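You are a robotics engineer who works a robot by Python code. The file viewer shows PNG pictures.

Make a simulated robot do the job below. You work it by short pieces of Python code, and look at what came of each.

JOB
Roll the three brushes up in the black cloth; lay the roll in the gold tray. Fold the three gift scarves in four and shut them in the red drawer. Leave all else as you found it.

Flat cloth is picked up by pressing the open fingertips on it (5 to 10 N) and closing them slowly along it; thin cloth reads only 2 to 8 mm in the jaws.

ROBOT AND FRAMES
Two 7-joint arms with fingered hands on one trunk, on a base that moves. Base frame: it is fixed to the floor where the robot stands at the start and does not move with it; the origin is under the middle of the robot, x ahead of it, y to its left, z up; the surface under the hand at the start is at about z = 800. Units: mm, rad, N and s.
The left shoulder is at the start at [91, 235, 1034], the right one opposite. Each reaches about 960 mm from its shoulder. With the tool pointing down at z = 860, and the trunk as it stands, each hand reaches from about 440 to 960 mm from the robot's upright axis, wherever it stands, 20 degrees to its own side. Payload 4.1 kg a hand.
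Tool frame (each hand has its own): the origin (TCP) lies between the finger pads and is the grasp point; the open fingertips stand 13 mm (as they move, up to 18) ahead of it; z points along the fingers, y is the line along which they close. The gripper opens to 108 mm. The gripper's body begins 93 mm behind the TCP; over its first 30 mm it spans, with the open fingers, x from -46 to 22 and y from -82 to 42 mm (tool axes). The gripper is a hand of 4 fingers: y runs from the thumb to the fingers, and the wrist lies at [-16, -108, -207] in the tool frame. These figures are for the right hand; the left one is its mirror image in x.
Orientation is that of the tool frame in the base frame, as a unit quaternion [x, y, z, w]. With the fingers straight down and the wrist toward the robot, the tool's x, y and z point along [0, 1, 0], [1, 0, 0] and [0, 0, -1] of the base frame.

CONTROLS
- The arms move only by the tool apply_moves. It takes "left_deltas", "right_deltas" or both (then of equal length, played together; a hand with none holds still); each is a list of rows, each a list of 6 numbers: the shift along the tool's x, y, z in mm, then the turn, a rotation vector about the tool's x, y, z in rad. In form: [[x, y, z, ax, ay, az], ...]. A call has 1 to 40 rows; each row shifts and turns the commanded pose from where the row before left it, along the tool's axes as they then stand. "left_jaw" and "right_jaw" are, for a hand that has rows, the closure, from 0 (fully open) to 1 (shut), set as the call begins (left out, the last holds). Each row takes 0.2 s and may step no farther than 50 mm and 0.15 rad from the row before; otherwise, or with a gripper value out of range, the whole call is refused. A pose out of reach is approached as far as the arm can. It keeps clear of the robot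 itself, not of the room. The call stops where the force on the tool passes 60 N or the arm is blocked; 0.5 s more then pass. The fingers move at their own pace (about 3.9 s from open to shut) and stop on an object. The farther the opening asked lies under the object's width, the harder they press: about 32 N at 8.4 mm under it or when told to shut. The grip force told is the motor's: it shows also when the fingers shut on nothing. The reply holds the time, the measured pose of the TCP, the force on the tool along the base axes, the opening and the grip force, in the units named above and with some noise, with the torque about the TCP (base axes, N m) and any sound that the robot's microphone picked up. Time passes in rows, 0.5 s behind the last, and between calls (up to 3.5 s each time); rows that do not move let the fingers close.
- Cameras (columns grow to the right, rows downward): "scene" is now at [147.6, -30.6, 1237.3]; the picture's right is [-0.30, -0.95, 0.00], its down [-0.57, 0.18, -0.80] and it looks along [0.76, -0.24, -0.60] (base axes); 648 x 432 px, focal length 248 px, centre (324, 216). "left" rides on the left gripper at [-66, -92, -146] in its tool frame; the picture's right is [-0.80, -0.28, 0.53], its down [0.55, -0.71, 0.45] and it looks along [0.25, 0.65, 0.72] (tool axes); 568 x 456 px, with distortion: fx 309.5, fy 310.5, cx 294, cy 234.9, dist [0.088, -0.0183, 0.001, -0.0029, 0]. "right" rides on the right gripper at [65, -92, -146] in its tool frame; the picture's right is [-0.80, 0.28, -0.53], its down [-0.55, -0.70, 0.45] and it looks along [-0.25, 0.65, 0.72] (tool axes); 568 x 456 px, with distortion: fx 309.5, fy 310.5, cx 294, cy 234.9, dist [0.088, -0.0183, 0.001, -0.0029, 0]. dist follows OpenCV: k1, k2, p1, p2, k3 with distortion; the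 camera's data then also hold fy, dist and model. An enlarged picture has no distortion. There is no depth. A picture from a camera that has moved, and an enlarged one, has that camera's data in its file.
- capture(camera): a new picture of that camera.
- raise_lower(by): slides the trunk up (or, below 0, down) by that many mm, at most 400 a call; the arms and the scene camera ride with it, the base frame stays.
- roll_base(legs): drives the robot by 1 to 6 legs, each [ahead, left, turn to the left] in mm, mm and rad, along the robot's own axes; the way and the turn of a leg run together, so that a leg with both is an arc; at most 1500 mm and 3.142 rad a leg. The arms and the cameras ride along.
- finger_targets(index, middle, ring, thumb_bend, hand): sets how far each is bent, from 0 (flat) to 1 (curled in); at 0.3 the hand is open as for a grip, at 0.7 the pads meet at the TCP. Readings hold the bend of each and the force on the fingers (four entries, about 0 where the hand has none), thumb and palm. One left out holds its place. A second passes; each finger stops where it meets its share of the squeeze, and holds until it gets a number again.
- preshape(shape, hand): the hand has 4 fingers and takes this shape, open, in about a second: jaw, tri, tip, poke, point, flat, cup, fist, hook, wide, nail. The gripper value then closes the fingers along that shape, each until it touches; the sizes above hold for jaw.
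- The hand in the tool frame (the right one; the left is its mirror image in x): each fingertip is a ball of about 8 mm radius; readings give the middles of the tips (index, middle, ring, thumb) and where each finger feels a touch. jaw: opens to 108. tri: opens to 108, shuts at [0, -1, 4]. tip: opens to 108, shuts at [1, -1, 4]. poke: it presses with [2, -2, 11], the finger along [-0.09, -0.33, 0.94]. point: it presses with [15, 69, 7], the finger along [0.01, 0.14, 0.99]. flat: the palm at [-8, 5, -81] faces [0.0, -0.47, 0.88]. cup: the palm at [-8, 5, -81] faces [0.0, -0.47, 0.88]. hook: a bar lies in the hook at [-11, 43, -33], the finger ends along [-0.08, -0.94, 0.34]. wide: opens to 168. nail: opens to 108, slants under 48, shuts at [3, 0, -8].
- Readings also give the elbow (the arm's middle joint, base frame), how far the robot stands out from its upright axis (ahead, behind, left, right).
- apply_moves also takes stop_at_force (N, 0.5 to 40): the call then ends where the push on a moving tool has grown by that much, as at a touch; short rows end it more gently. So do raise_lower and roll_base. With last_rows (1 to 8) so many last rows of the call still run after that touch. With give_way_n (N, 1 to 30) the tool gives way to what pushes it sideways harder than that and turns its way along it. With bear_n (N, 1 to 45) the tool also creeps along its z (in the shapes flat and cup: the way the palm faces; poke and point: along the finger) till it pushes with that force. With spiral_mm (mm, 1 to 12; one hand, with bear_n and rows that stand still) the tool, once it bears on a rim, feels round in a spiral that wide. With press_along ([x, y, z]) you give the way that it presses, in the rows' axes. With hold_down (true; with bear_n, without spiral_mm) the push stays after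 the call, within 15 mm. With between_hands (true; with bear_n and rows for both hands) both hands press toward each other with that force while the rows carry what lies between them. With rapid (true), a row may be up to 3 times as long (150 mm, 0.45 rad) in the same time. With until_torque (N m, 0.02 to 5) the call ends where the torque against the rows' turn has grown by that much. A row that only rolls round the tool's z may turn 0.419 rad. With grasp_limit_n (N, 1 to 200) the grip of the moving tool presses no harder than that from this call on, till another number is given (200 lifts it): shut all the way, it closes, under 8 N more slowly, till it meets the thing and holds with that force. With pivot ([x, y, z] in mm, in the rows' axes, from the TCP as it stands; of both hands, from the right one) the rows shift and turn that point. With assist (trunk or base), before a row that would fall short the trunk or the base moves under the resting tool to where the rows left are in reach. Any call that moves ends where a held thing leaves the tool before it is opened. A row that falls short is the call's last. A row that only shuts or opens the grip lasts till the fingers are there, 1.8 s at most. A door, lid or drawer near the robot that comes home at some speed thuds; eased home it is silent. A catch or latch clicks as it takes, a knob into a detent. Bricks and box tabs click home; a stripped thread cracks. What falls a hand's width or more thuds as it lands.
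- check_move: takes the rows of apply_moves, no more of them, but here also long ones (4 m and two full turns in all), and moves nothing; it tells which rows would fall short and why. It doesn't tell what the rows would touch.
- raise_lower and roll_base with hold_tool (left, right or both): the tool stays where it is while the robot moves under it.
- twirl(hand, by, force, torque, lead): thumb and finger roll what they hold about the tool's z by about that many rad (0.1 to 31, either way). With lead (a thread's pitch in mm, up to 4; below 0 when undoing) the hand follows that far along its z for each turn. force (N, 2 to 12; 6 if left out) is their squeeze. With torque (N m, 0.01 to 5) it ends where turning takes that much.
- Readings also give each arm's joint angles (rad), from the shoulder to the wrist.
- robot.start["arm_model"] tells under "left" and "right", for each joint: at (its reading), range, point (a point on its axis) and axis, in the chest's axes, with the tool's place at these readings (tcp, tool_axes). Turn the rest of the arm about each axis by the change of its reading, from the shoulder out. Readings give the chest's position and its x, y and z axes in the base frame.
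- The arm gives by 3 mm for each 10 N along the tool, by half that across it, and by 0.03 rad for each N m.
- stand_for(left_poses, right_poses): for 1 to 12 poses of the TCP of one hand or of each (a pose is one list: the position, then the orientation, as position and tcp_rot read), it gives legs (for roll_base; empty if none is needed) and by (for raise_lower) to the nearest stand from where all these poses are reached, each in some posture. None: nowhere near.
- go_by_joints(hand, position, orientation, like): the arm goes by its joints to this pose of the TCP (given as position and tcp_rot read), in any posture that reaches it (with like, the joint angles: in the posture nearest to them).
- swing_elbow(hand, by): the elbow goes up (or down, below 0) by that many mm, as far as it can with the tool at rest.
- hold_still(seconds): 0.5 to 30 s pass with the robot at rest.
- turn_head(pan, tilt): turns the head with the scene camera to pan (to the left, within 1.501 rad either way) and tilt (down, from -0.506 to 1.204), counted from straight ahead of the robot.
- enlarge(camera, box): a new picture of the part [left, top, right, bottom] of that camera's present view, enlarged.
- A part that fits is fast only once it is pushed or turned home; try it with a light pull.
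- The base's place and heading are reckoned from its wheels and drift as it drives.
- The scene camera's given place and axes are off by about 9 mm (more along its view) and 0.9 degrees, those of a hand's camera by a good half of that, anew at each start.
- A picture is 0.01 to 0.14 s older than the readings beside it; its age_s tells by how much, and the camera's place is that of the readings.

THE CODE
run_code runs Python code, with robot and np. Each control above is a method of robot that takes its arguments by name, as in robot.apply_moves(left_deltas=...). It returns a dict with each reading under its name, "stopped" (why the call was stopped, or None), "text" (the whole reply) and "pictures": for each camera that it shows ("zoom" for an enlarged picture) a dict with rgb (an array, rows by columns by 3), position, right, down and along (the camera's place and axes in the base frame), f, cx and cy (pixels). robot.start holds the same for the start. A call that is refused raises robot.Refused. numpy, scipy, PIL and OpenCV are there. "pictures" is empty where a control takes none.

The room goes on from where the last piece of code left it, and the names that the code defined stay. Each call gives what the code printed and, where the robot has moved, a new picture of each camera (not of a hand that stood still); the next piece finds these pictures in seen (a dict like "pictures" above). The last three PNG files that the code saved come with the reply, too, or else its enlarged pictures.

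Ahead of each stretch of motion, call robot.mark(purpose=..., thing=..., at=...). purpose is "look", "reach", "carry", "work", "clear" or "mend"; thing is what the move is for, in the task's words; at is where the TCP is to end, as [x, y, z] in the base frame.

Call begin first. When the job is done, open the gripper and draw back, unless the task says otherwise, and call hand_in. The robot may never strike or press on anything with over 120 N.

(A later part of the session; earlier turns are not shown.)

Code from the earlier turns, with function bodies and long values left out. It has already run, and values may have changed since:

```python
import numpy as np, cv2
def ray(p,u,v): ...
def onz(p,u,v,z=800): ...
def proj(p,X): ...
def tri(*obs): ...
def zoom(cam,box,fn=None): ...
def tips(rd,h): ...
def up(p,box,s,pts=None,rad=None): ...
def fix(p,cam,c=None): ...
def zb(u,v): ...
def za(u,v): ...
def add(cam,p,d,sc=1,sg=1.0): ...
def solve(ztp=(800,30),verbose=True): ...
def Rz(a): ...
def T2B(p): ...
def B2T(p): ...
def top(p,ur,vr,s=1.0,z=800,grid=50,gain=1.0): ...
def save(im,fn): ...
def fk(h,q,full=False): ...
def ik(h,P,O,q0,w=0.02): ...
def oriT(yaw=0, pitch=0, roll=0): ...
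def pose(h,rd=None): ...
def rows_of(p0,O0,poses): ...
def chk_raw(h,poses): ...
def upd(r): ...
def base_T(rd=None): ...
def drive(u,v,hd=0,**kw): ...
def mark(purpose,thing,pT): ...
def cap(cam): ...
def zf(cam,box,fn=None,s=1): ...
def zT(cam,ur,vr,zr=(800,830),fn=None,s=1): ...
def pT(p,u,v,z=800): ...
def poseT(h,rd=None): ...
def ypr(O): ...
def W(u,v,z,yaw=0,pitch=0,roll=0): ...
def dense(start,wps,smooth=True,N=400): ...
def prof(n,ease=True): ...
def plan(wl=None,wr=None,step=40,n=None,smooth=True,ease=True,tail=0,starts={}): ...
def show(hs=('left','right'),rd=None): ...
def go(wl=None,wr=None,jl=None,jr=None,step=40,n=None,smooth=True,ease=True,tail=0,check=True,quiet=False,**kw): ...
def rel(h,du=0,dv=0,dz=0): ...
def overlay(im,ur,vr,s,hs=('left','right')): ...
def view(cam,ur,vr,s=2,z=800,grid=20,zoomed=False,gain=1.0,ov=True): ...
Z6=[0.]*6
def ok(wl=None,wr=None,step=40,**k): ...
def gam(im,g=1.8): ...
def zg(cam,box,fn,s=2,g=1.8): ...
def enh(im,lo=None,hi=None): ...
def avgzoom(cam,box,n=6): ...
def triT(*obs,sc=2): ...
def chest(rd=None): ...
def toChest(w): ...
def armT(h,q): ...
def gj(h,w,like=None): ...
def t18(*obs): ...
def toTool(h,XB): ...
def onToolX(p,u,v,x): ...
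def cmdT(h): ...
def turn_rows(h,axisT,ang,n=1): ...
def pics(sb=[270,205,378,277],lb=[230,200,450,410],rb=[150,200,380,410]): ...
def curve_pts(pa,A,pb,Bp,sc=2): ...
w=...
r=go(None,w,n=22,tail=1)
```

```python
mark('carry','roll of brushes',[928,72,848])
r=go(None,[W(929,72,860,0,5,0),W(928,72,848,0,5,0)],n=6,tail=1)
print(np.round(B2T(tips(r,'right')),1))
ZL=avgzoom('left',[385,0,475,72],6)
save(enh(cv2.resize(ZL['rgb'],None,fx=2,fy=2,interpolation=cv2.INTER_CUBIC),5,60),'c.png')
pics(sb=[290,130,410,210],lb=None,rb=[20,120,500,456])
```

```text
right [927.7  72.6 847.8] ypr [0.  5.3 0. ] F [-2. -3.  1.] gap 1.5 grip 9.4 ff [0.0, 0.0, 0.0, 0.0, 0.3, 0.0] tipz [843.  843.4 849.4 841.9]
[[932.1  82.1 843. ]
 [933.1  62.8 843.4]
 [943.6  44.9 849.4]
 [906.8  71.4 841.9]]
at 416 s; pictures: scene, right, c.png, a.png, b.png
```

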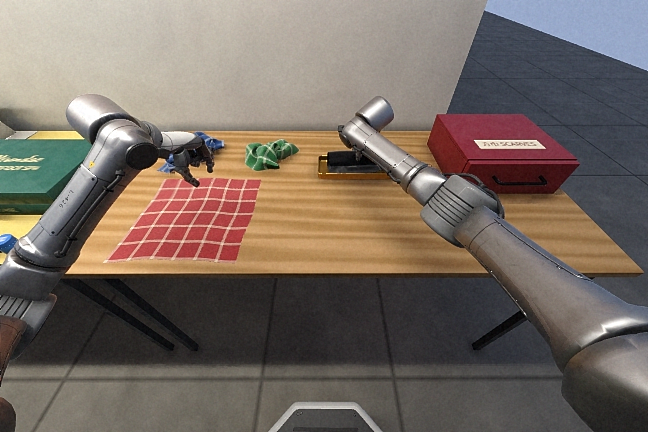

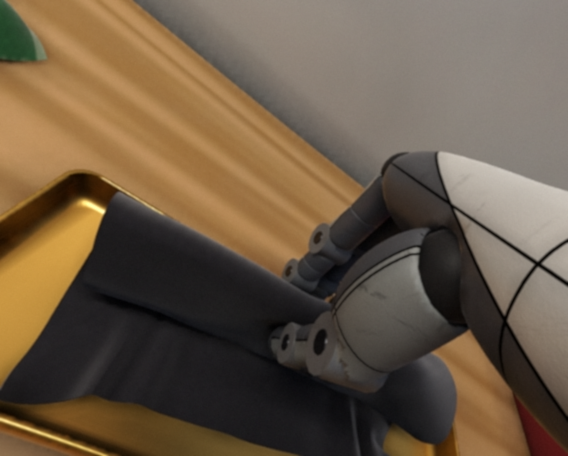

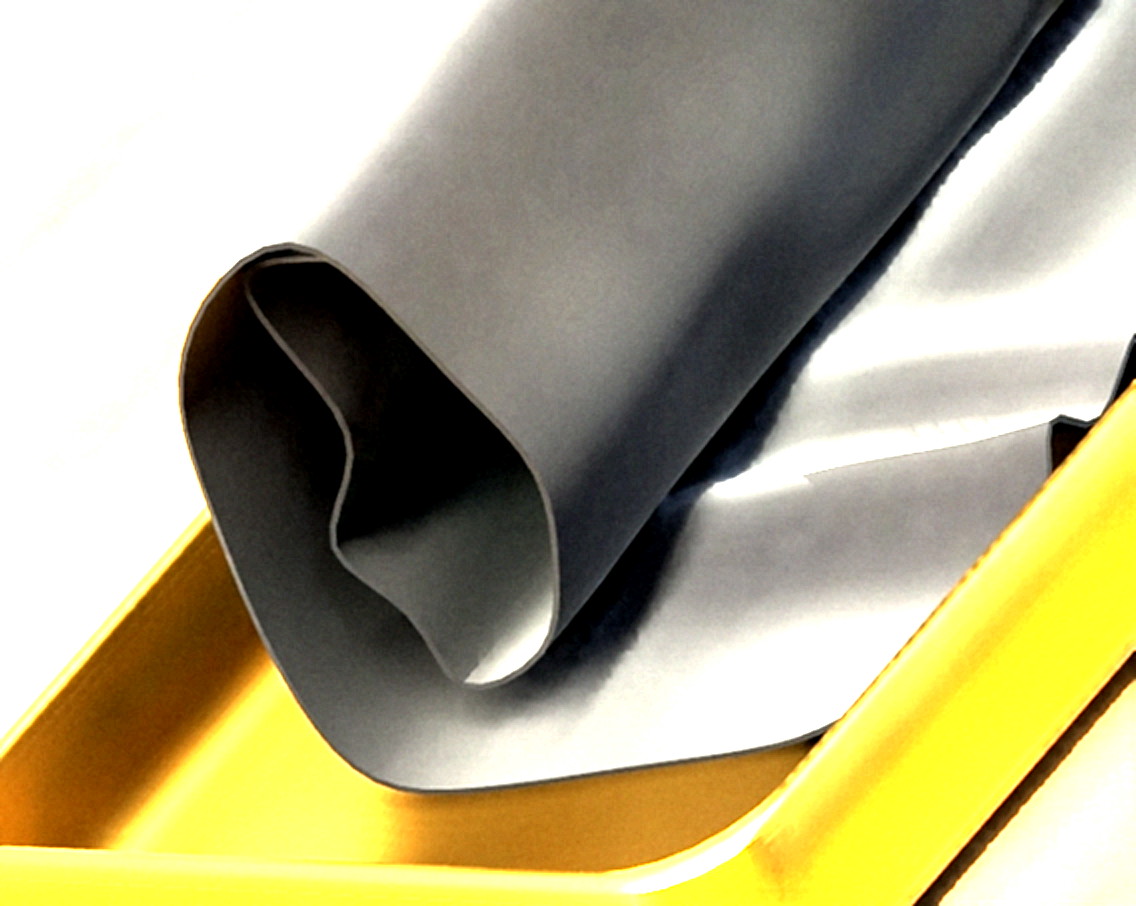

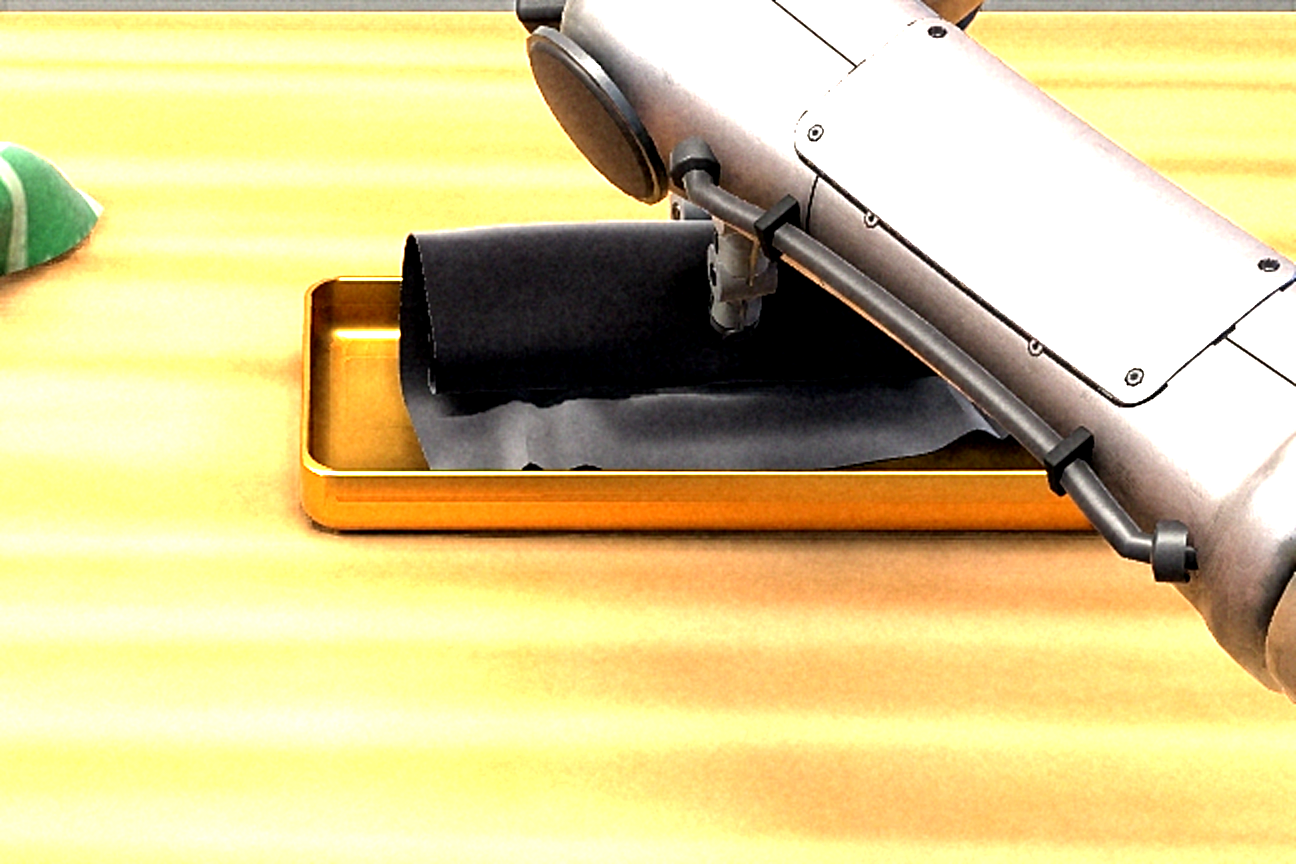

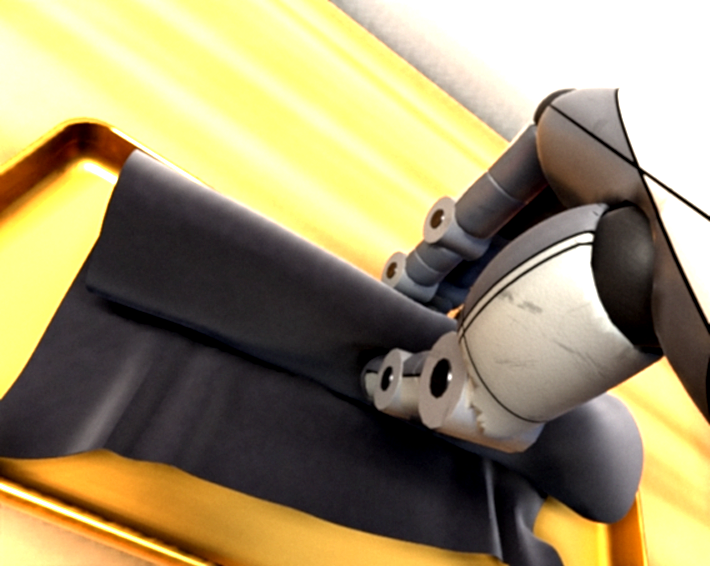

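```python
mark('carry','roll of brushes',[894,72,838])
r=go(None,[W(921,72,845,0,10,0),W(907,72,843,0,18,0),W(894,72,838.5,0,25,0)],n=10,tail=1,stop_at_force=12)
print(np.round(B2T(tips(r,'right')),1),r['stopped'])
ZL=avgzoom('left',[390,0,490,80],6)
save(enh(cv2.resize(ZL['rgb'],None,fx=2,fy=2,interpolation=cv2.INTER_CUBIC),5,60),'c.png')
pics(sb=[290,130,410,210],lb=None,rb=[20,120,500,456])
```

```text
right [892.5  72.2 840.1] ypr [-0.1 24.9 -0.1] F [-1.7 -0.2  1.9] gap 2.4 grip 9.2 ff [0.0, 0.0, 0.0, 0.1, 0.0, 0.0] tipz [836.1 836.  847.  827.3]
[[897.5  80.9 836.1]
 [900.4  63.2 836. ]
 [906.9  44.5 847. ]
 [874.6  71.2 827.3]] None
at 418 s; pictures: scene, right, c.png, a.png, b.png
```

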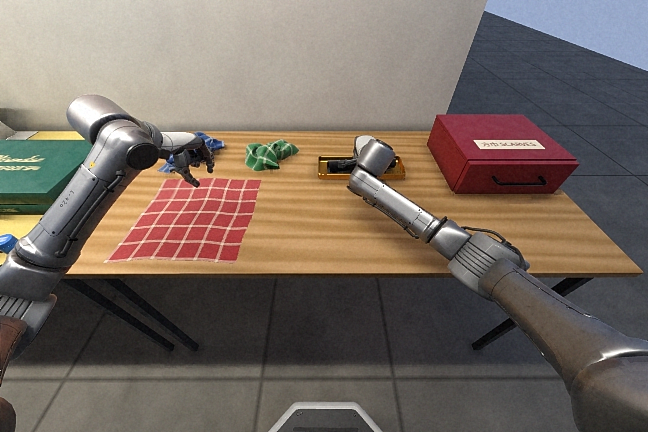

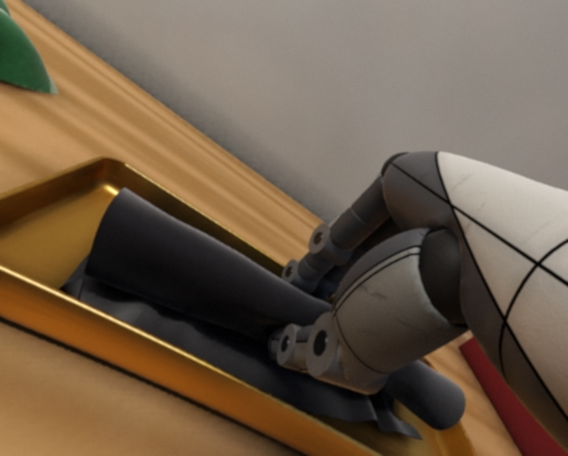

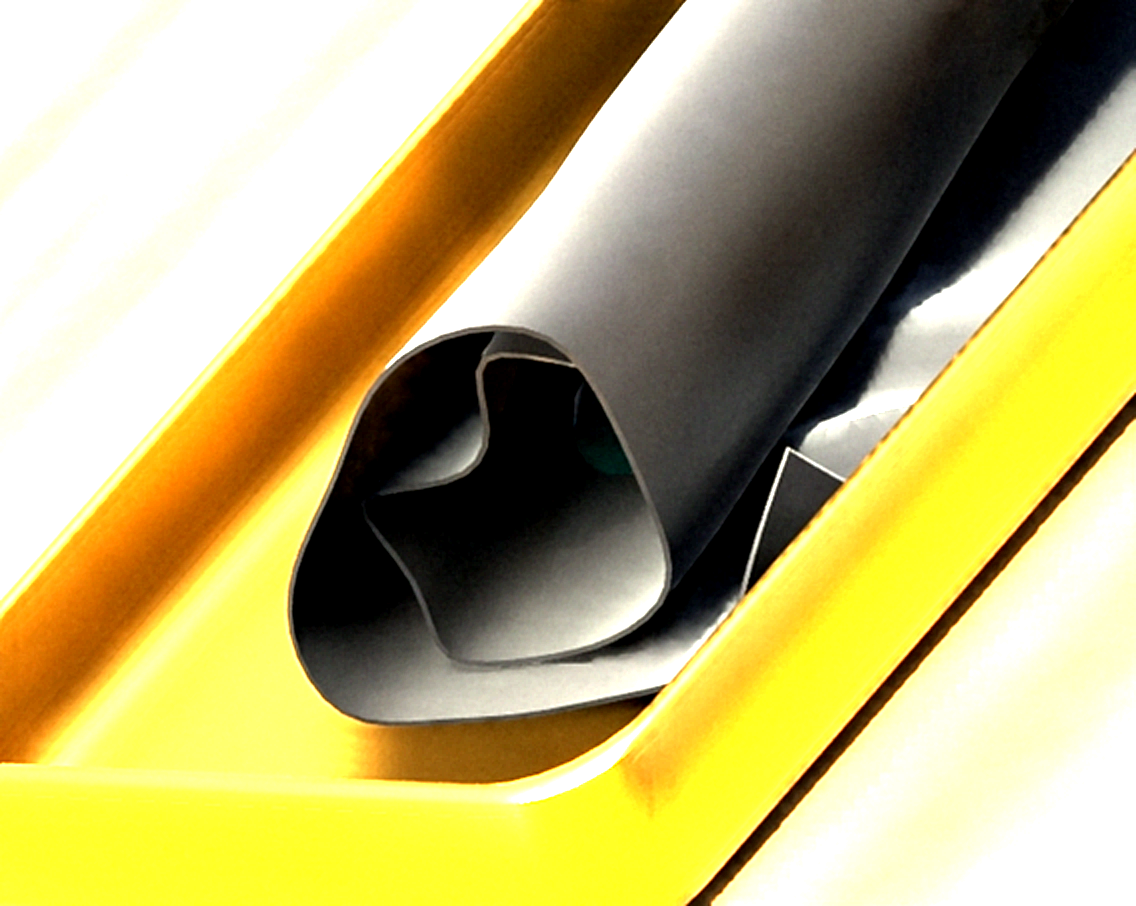

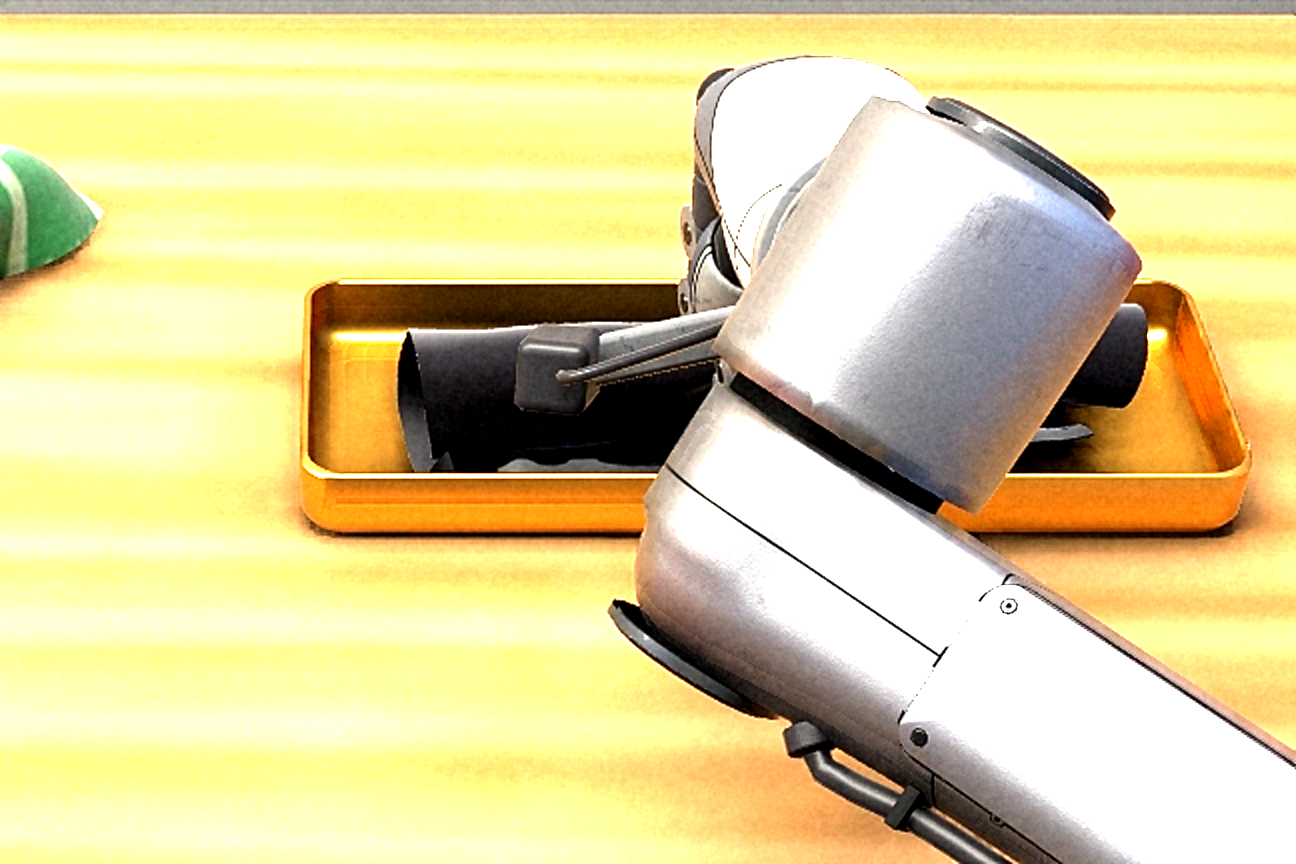

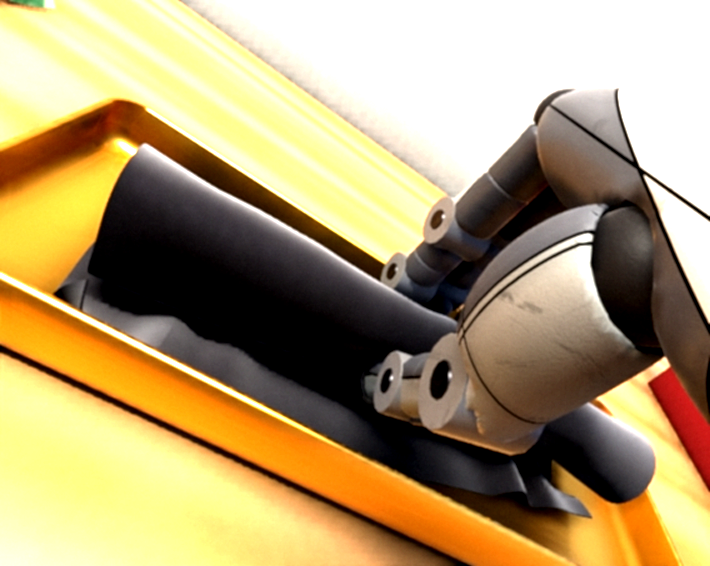

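```python
mark('clear','roll of brushes',[800,60,900])
r=go(None,[W(882,72,842,0,17,0),W(871,72,844,0,9,0)],jr=.68,n=7,ease=False,quiet=True)
r=go(None,[W(850,72,846,0,3,0),W(825,68,865,0,3,0),W(760,0,920,15,3,0)],n=10,tail=2)
ZL=avgzoom('left',[390,0,490,80],6)
save(enh(cv2.resize(ZL['rgb'],None,fx=2,fy=2,interpolation=cv2.INTER_CUBIC),5,60),'c.png')
pics(sb=[305,135,415,208],lb=None,rb=[0,0,568,456])
```

```text
right [759.9  -1.1 918.9] ypr [14.9  3.2  0.1] F [-1.8 -3.6  0.3] gap 34.3 grip 0.1 ff [0.1, 0.1, 0.0, 0.0, 0.1, 0.0] tipz [914.9 916.3 919.8 914.8]
at 423 s; pictures: scene, right, c.png, a.png, b.png
```

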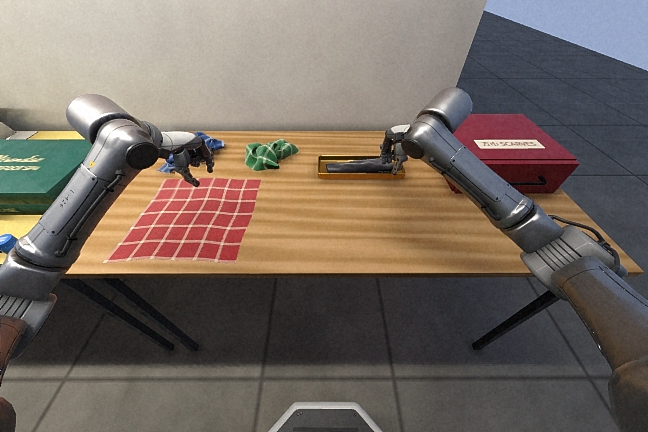

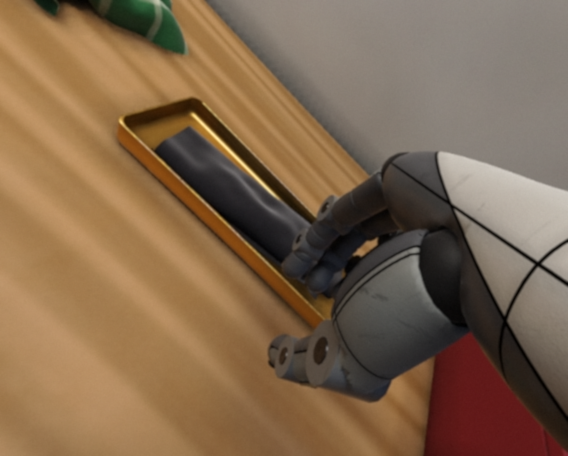

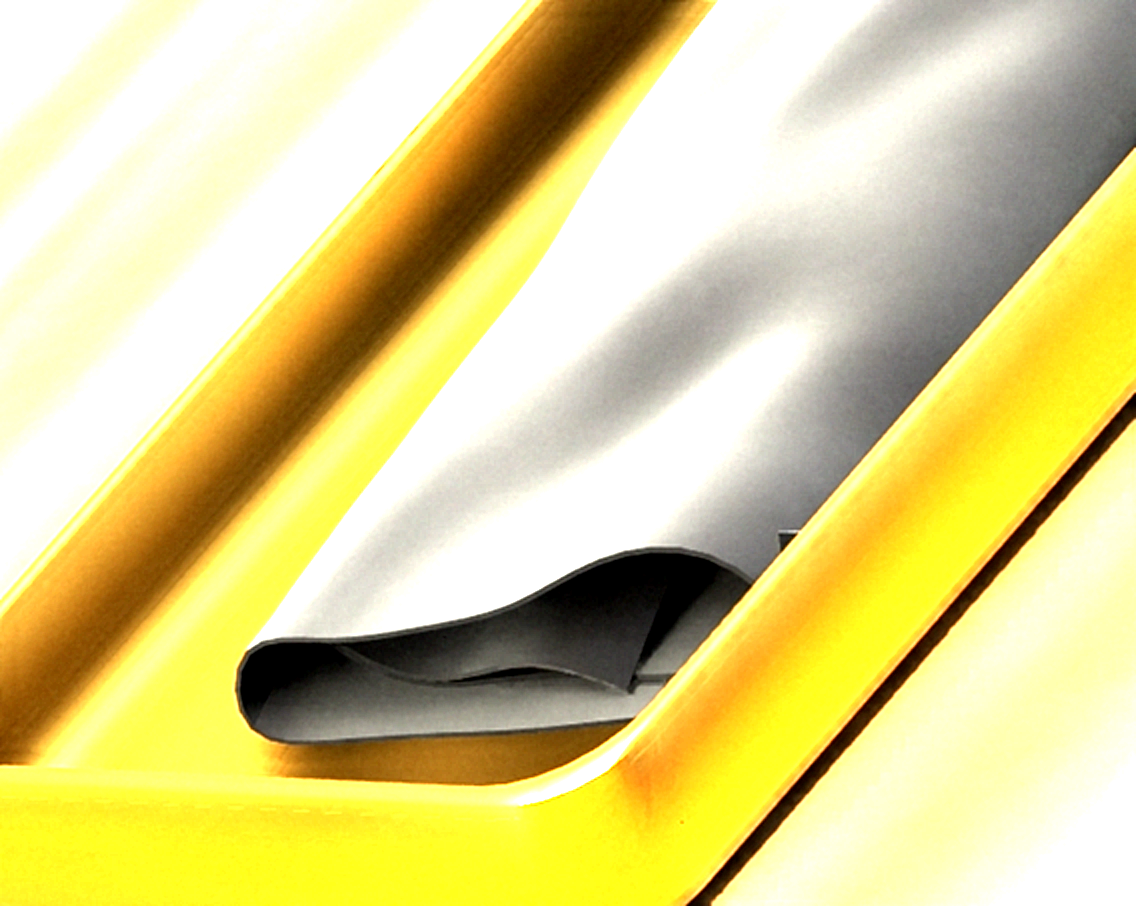

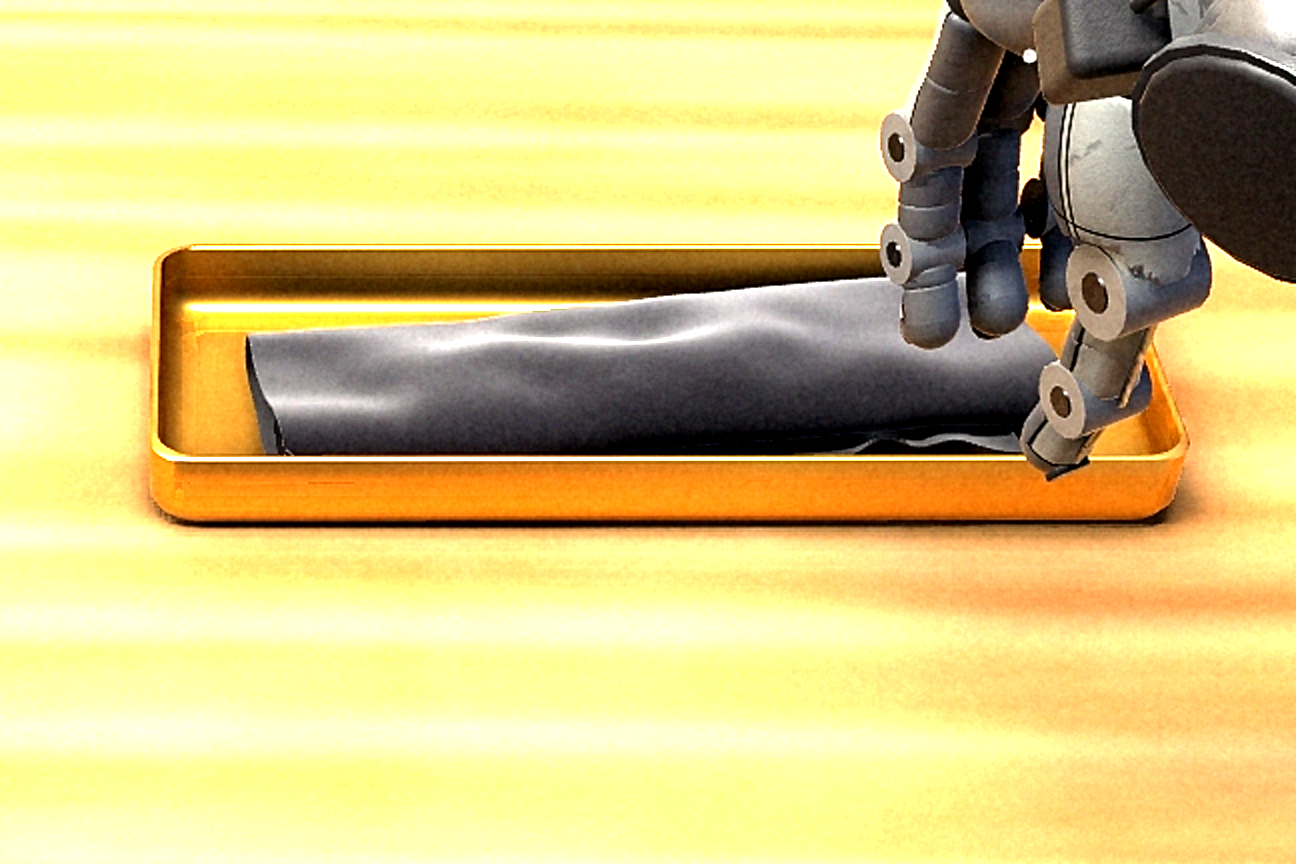

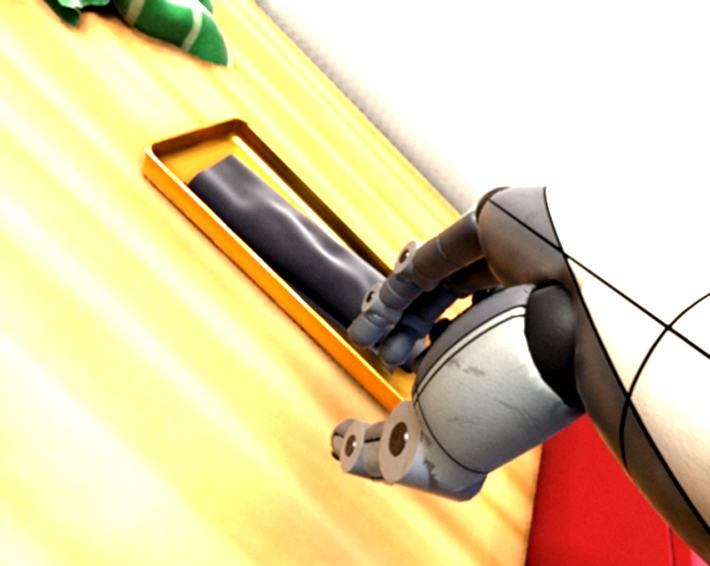

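```python
ZD=avgzoom('scene',[425,105,590,215],4)
save(cv2.resize(ZD['rgb'],None,fx=2,fy=2,interpolation=cv2.INTER_CUBIC),'a.png')
save(view('scene',(470,1180),(250,880),s=1.4,z=801,zoomed=True,grid=50,ov=False),'b.png')
print(base_T())
```

```text
(np.float64(24.307270901652377), np.float64(178.93184898534327), np.float64(0.026928161693043233))
at 423 s; pictures: a.png, b.png
```

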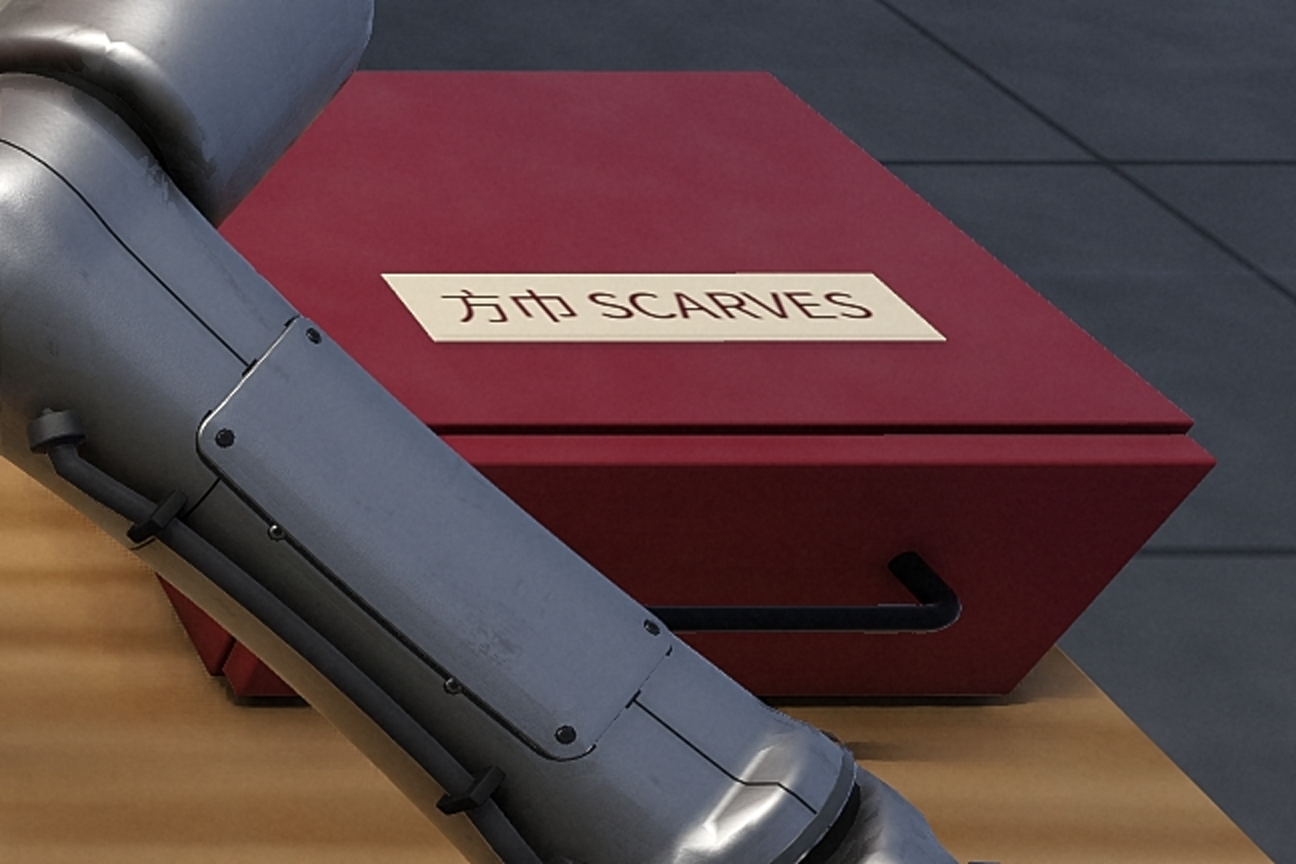

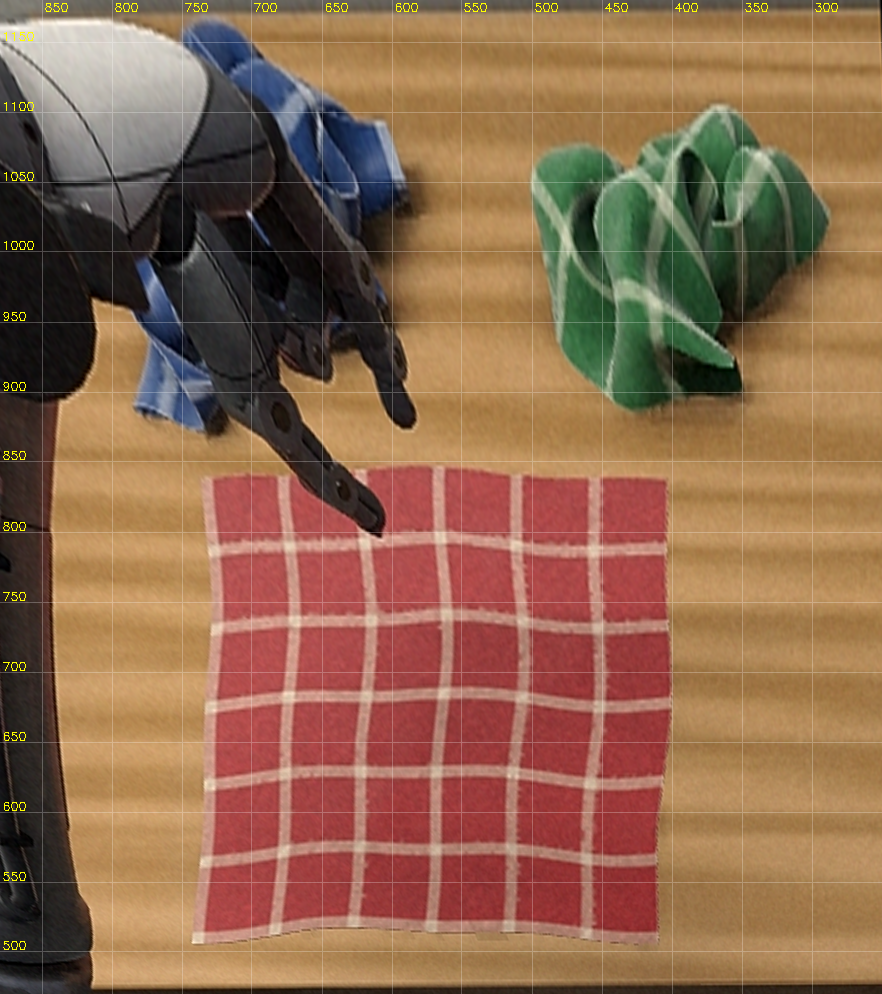

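```python
def on_u(p,x,y,u):
    a=pT(p,x,y,700);b=pT(p,x,y,1000);t=(u-a[0])/(b[0]-a[0]);return a+t*(b-a)
def on_v(p,x,y,v):
    a=pT(p,x,y,700);b=pT(p,x,y,1000);t=(v-a[1])/(b[1]-a[1]);return a+t*(b-a)
bl=pT(ZD,222/2,673/2,800);print('cab front-left bottom',bl)
for z in (802,804,806):
    br=pT(ZD,1005/2,693/2,z);fl=pT(ZD,240/2,695/2,z);tr=on_u(ZD,1215/2,463/2,br[0]);print(z,np.round(br,1),np.round(fl,1),'top right',np.round(tr,1))
ct=on_u(ZD,1193/2,422/2,bl[0]);print('cab top right',ct,'back right',pT(ZD,770/2,72/2,ct[2]))
br=pT(ZD,1005/2,693/2,804)
post=on_u(ZD,905/2,562/2,br[0]);print('post',post,'bar',pT(ZD,945/2,615/2,post[2]),pT(ZD,700/2,618/2,post[2]))
print(pT(ZD,700/2,606/2,post[2]+3.5),pT(ZD,700/2,631/2,post[2]-3.5))
```

```text
cab front-left bottom [ 785.243 -234.498  800.   ]
802 [ 772. -551.  802.] [ 769.3 -235.5  802. ] top right [ 772.  -552.   915.1]
804 [ 769.8 -548.2  804. ] [ 767.  -233.9  804. ] top right [ 769.8 -549.3  916.7]
806 [ 767.5 -545.4  806. ] [ 764.8 -232.3  806. ] top right [ 767.5 -546.5  918.3]
cab top right [ 785.243 -546.461  924.012] back right [1073.205 -546.63   924.012]
post [ 769.778 -464.672  870.855] bar [ 737.907 -460.762  870.855] [ 735.7   -368.166  870.855]
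[ 738.423 -367.619  874.355] [ 732.386 -368.406  867.355]
at 423 s; pictures: none, as the robot has not moved
```

```python
wr=[W(715,-150,955,5,18,0),W(690,-320,945,0,34,0),W(698,-383,912,0,40,0)]
print(ok(None,wr+[W(739,-383,865,0,40,0),W(520,-383,865,0,40,0)]))
mark('reach','handle of the red drawer',[698,-383,912])
r=go(None,wr,jr=.79,n=16,tail=1)
ZS=avgzoom('scene',[425,105,590,215],2);ZR=avgzoom('right',[100,120,500,440],2)
save(cv2.resize(ZS['rgb'],None,fx=2,fy=2,interpolation=cv2.INTER_CUBIC),'a.png');save(gam(cv2.resize(ZR['rgb'],None,fx=2,fy=2,interpolation=cv2.INTER_CUBIC),1.6),'b.png')
```

```text
(True, 'every row is in reach')
right [ 697.9 -381.4  912.5] ypr [-0.4 40.   0.2] F [-2.3 -1.8  0.1] gap 24.0 grip 0.1 ff [0.0, 0.0, 0.0, 0.0, 0.0, 0.0] tipz [921.7 922.1 925.  897. ]
at 428 s; pictures: scene, right, a.png, b.png
```

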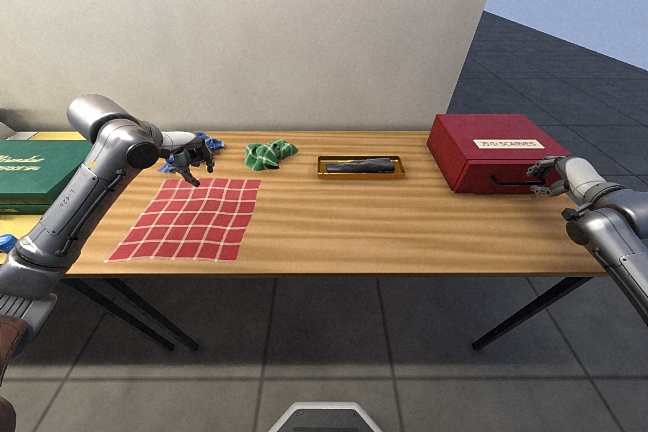

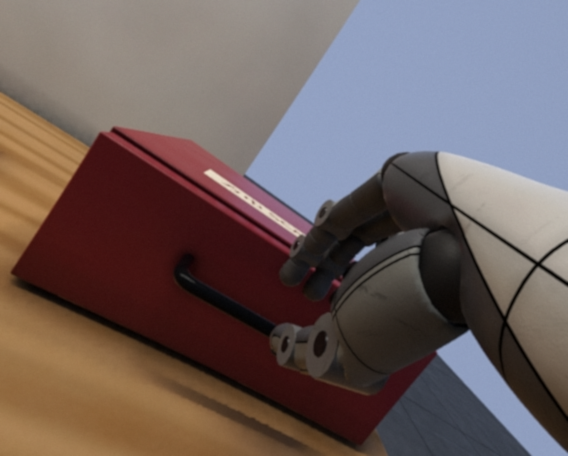

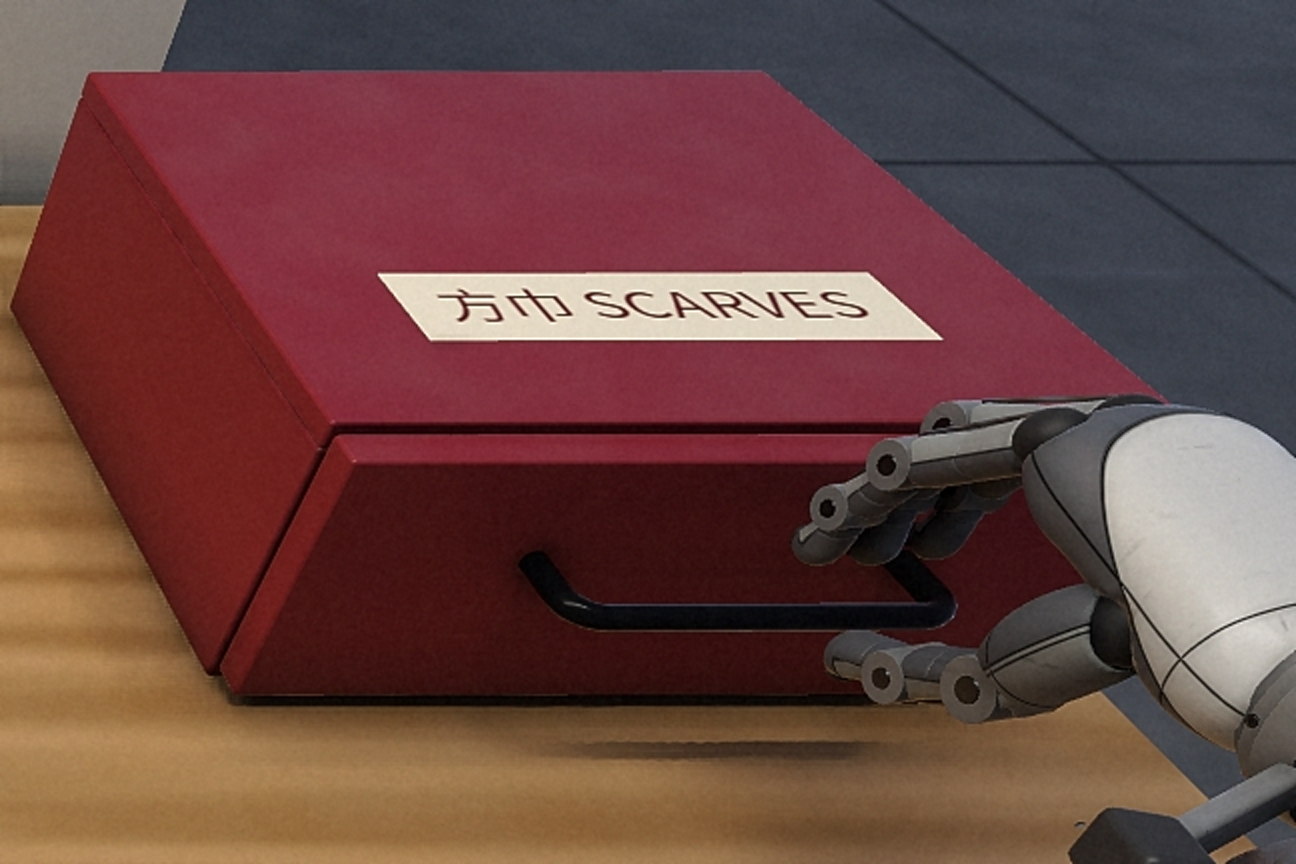

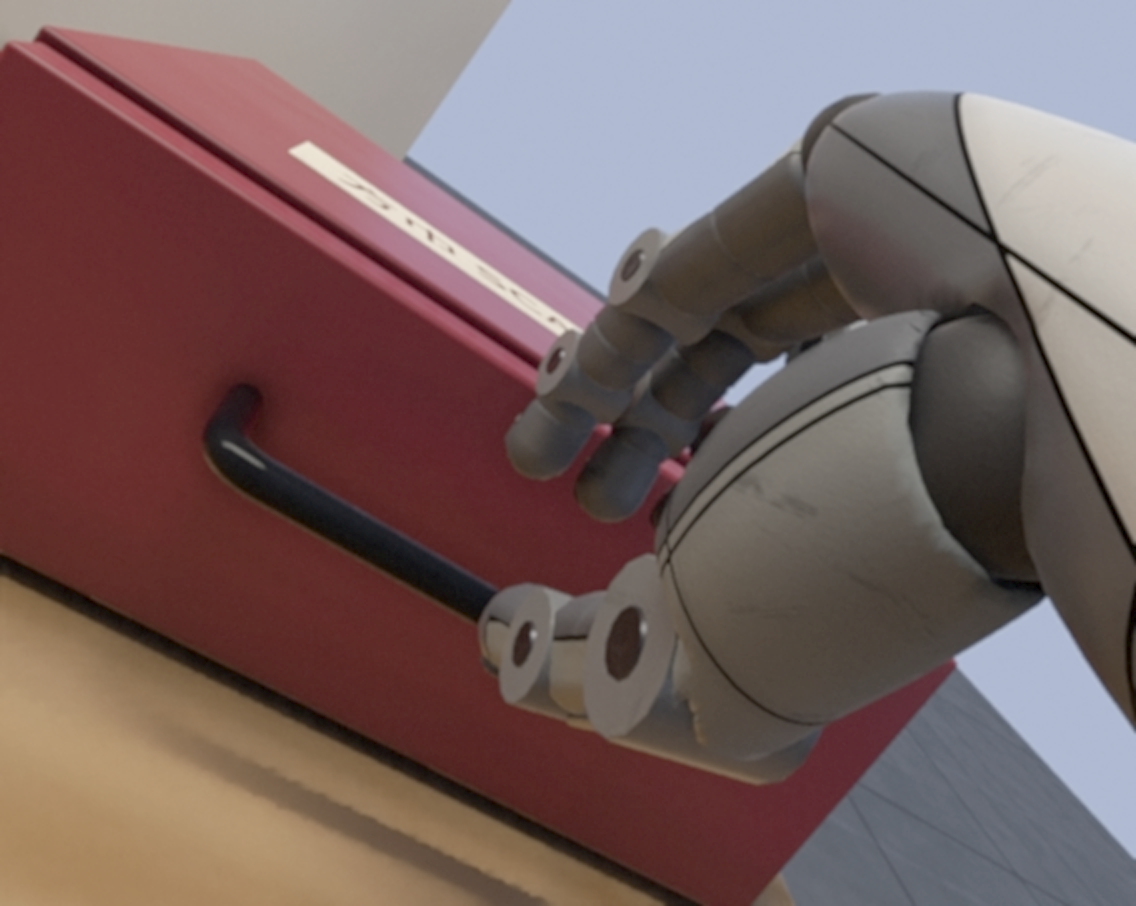

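```python
print('post',triT((ZS,534,562),(ZR,246,397)))
print('cab TL',triT((ZS,329,423),(ZR,45,27)),'panel TL',triT((ZS,352,463),(ZR,8,45)))
print('label',triT((ZS,428,340),(ZR,289,151)),triT((ZS,377,273),(ZR,305,141)))
for o in curve_pts(ZR,[(280,487),(350,528),(420,568),(470,596)],ZS,[(580,613),(620,617),(800,616),(930,615)]): print(o)
```

```text
post (array([ 762.6, -318.2,  876. ]), [0.7, 0.7])
cab TL (array([ 783.9, -228.4,  923.5]), [0.5, 0.5]) panel TL (array([ 764.3, -230.8,  919. ]), [0.1, 0.1])
label (array([ 838.3, -287.5,  924.8]), [0.4, 0.4]) (array([ 886.7, -286.6,  925.3]), [0.3, 0.3])
(array([ 763.3, -338.9,  859.8]), np.float64(11.9))
(array([ 762.9, -360.6,  859.8]), np.float64(11.5))
(array([ 763. , -383.4,  859.8]), np.float64(11.4))
(array([ 763.3, -400.3,  859.8]), np.float64(11.5))
at 428 s; pictures: none, as the robot has not moved
```

```python
def curve_pts(pa,A,pb,Bp,sc=2,zr=(800,960)):
    Bp=np.array(Bp,float)/sc;out=[]
    t=np.linspace(0,1,40)[:,None];Bd=np.vstack([Bp[i]+t*(Bp[i+1]-Bp[i]) for i in range(len(Bp)-1)])
    for a in A:
        zs=np.arange(zr[0],zr[1],.25);X=np.array([onz(pa,a[0]/sc,a[1]/sc,z) for z in zs]);uv=proj(pb,X)
        d=np.linalg.norm(uv[:,None]-Bd[None],axis=2).min(1);i=d.argmin();out.append((np.round(B2T(X[i]),1),round(d[i],1)))
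    return out
res=curve_pts(ZS,[(640,617),(700,617),(760,616)],ZR,[(240,463),(280,487),(350,528),(420,568),(470,596),(560,646)])
for o in res: print(o)
```

```text
(array([ 730. , -342.2,  875.2]), np.float64(0.2))
(array([ 730.4, -364.7,  875. ]), np.float64(0.2))
(array([ 731. , -387.2,  875. ]), np.float64(0.2))
at 428 s; pictures: none, as the robot has not moved
```

```python
mark('reach','handle of the red drawer',[734,-380,870])
r=go(None,[W(714,-380,893,0,40,0),W(733.5,-380,869.6,0,40,0)],n=7,tail=0,quiet=True)
r=upd(robot.apply_moves(right_deltas=[Z6]*4,right_jaw=1.0,grasp_limit_n=15));show(['right'])
mark('work','red drawer: pull open',[560,-380,870])
r=go(None,[rel('right',-20,0,0)],n=4,stop_at_force=15,ease=False);print(r['stopped'])
```

```text
right [ 734.3 -380.4  868.5] ypr [ 0.5 39.9 -0.3] F [-1.2 -0.6 -2.7] gap 0.0 grip 15.0 ff [6.9, 3.4, 0.7, 0.0, 13.4, 0.0] tipz [870.2 867.3 874.5 863.4]
right [ 714.2 -380.6  868.6] ypr [ 0.6 39.9 -0.5] F [-1.1  0.1 -1. ] gap 0.0 grip 15.7 ff [6.7, 3.1, 1.2, 0.0, 13.4, 0.0] tipz [870.3 867.5 874.6 863.5]
None
at 434 s; pictures: scene, right
```

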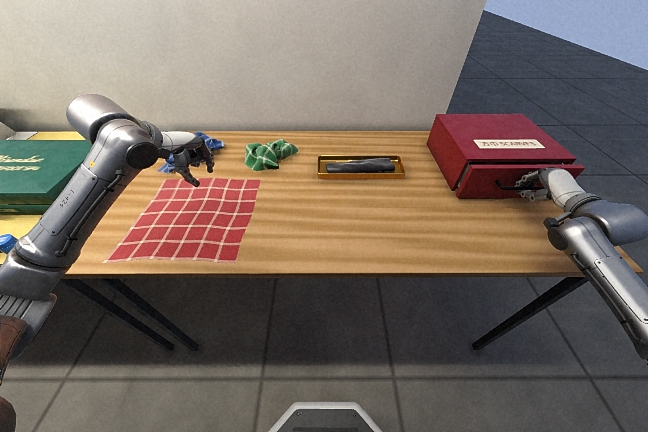

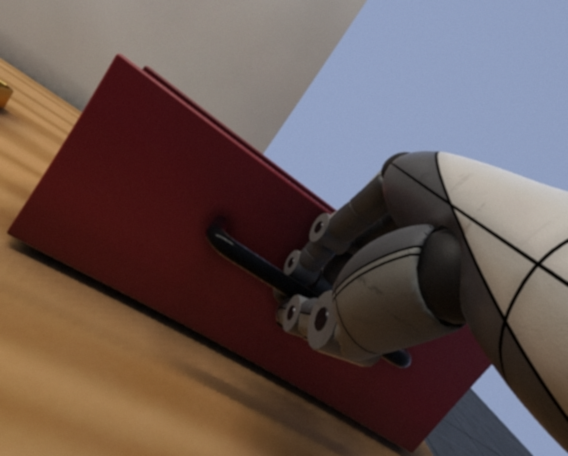

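```python
r=go(None,[rel('right',-135,0,0)],n=9,quiet=True,give_way_n=6)
show(['right'])
r=go(None,[rel('right',-62,0,0)],n=10,stop_at_force=7,ease=False);print(r['stopped'])
zf('scene',[425,105,648,265],'a.png',2)
```

```text
right [ 579.  -381.4  868.7] ypr [ 0.5 40.  -0.3] F [-0.4 -1.1  0. ] gap 0.0 grip 14.9 ff [8.1, 4.7, 1.3, 0.0, 14.7, 0.0] tipz [870.4 867.  874.3 863.6]
STOPPED: stopped in row 10 (right hand): the force on the tool changed by as much as was asked; the commanded pose now lies on the row's line, as far along as the tool got
right [ 520.1 -382.1  868.4] ypr [ 0.5 40.  -0.3] F [ 0.6 -3.   0.5] gap 0.0 grip 15.2 ff [8.5, 4.8, 1.3, 0.0, 13.5, 0.0] tipz [868.9 866.9 875.  863.3]
stopped in row 10 (right hand): the force on the tool changed by as much as was asked; the commanded pose now lies on the row's line, as far along as the tool got
at 439 s; pictures: scene, right, a.png
```

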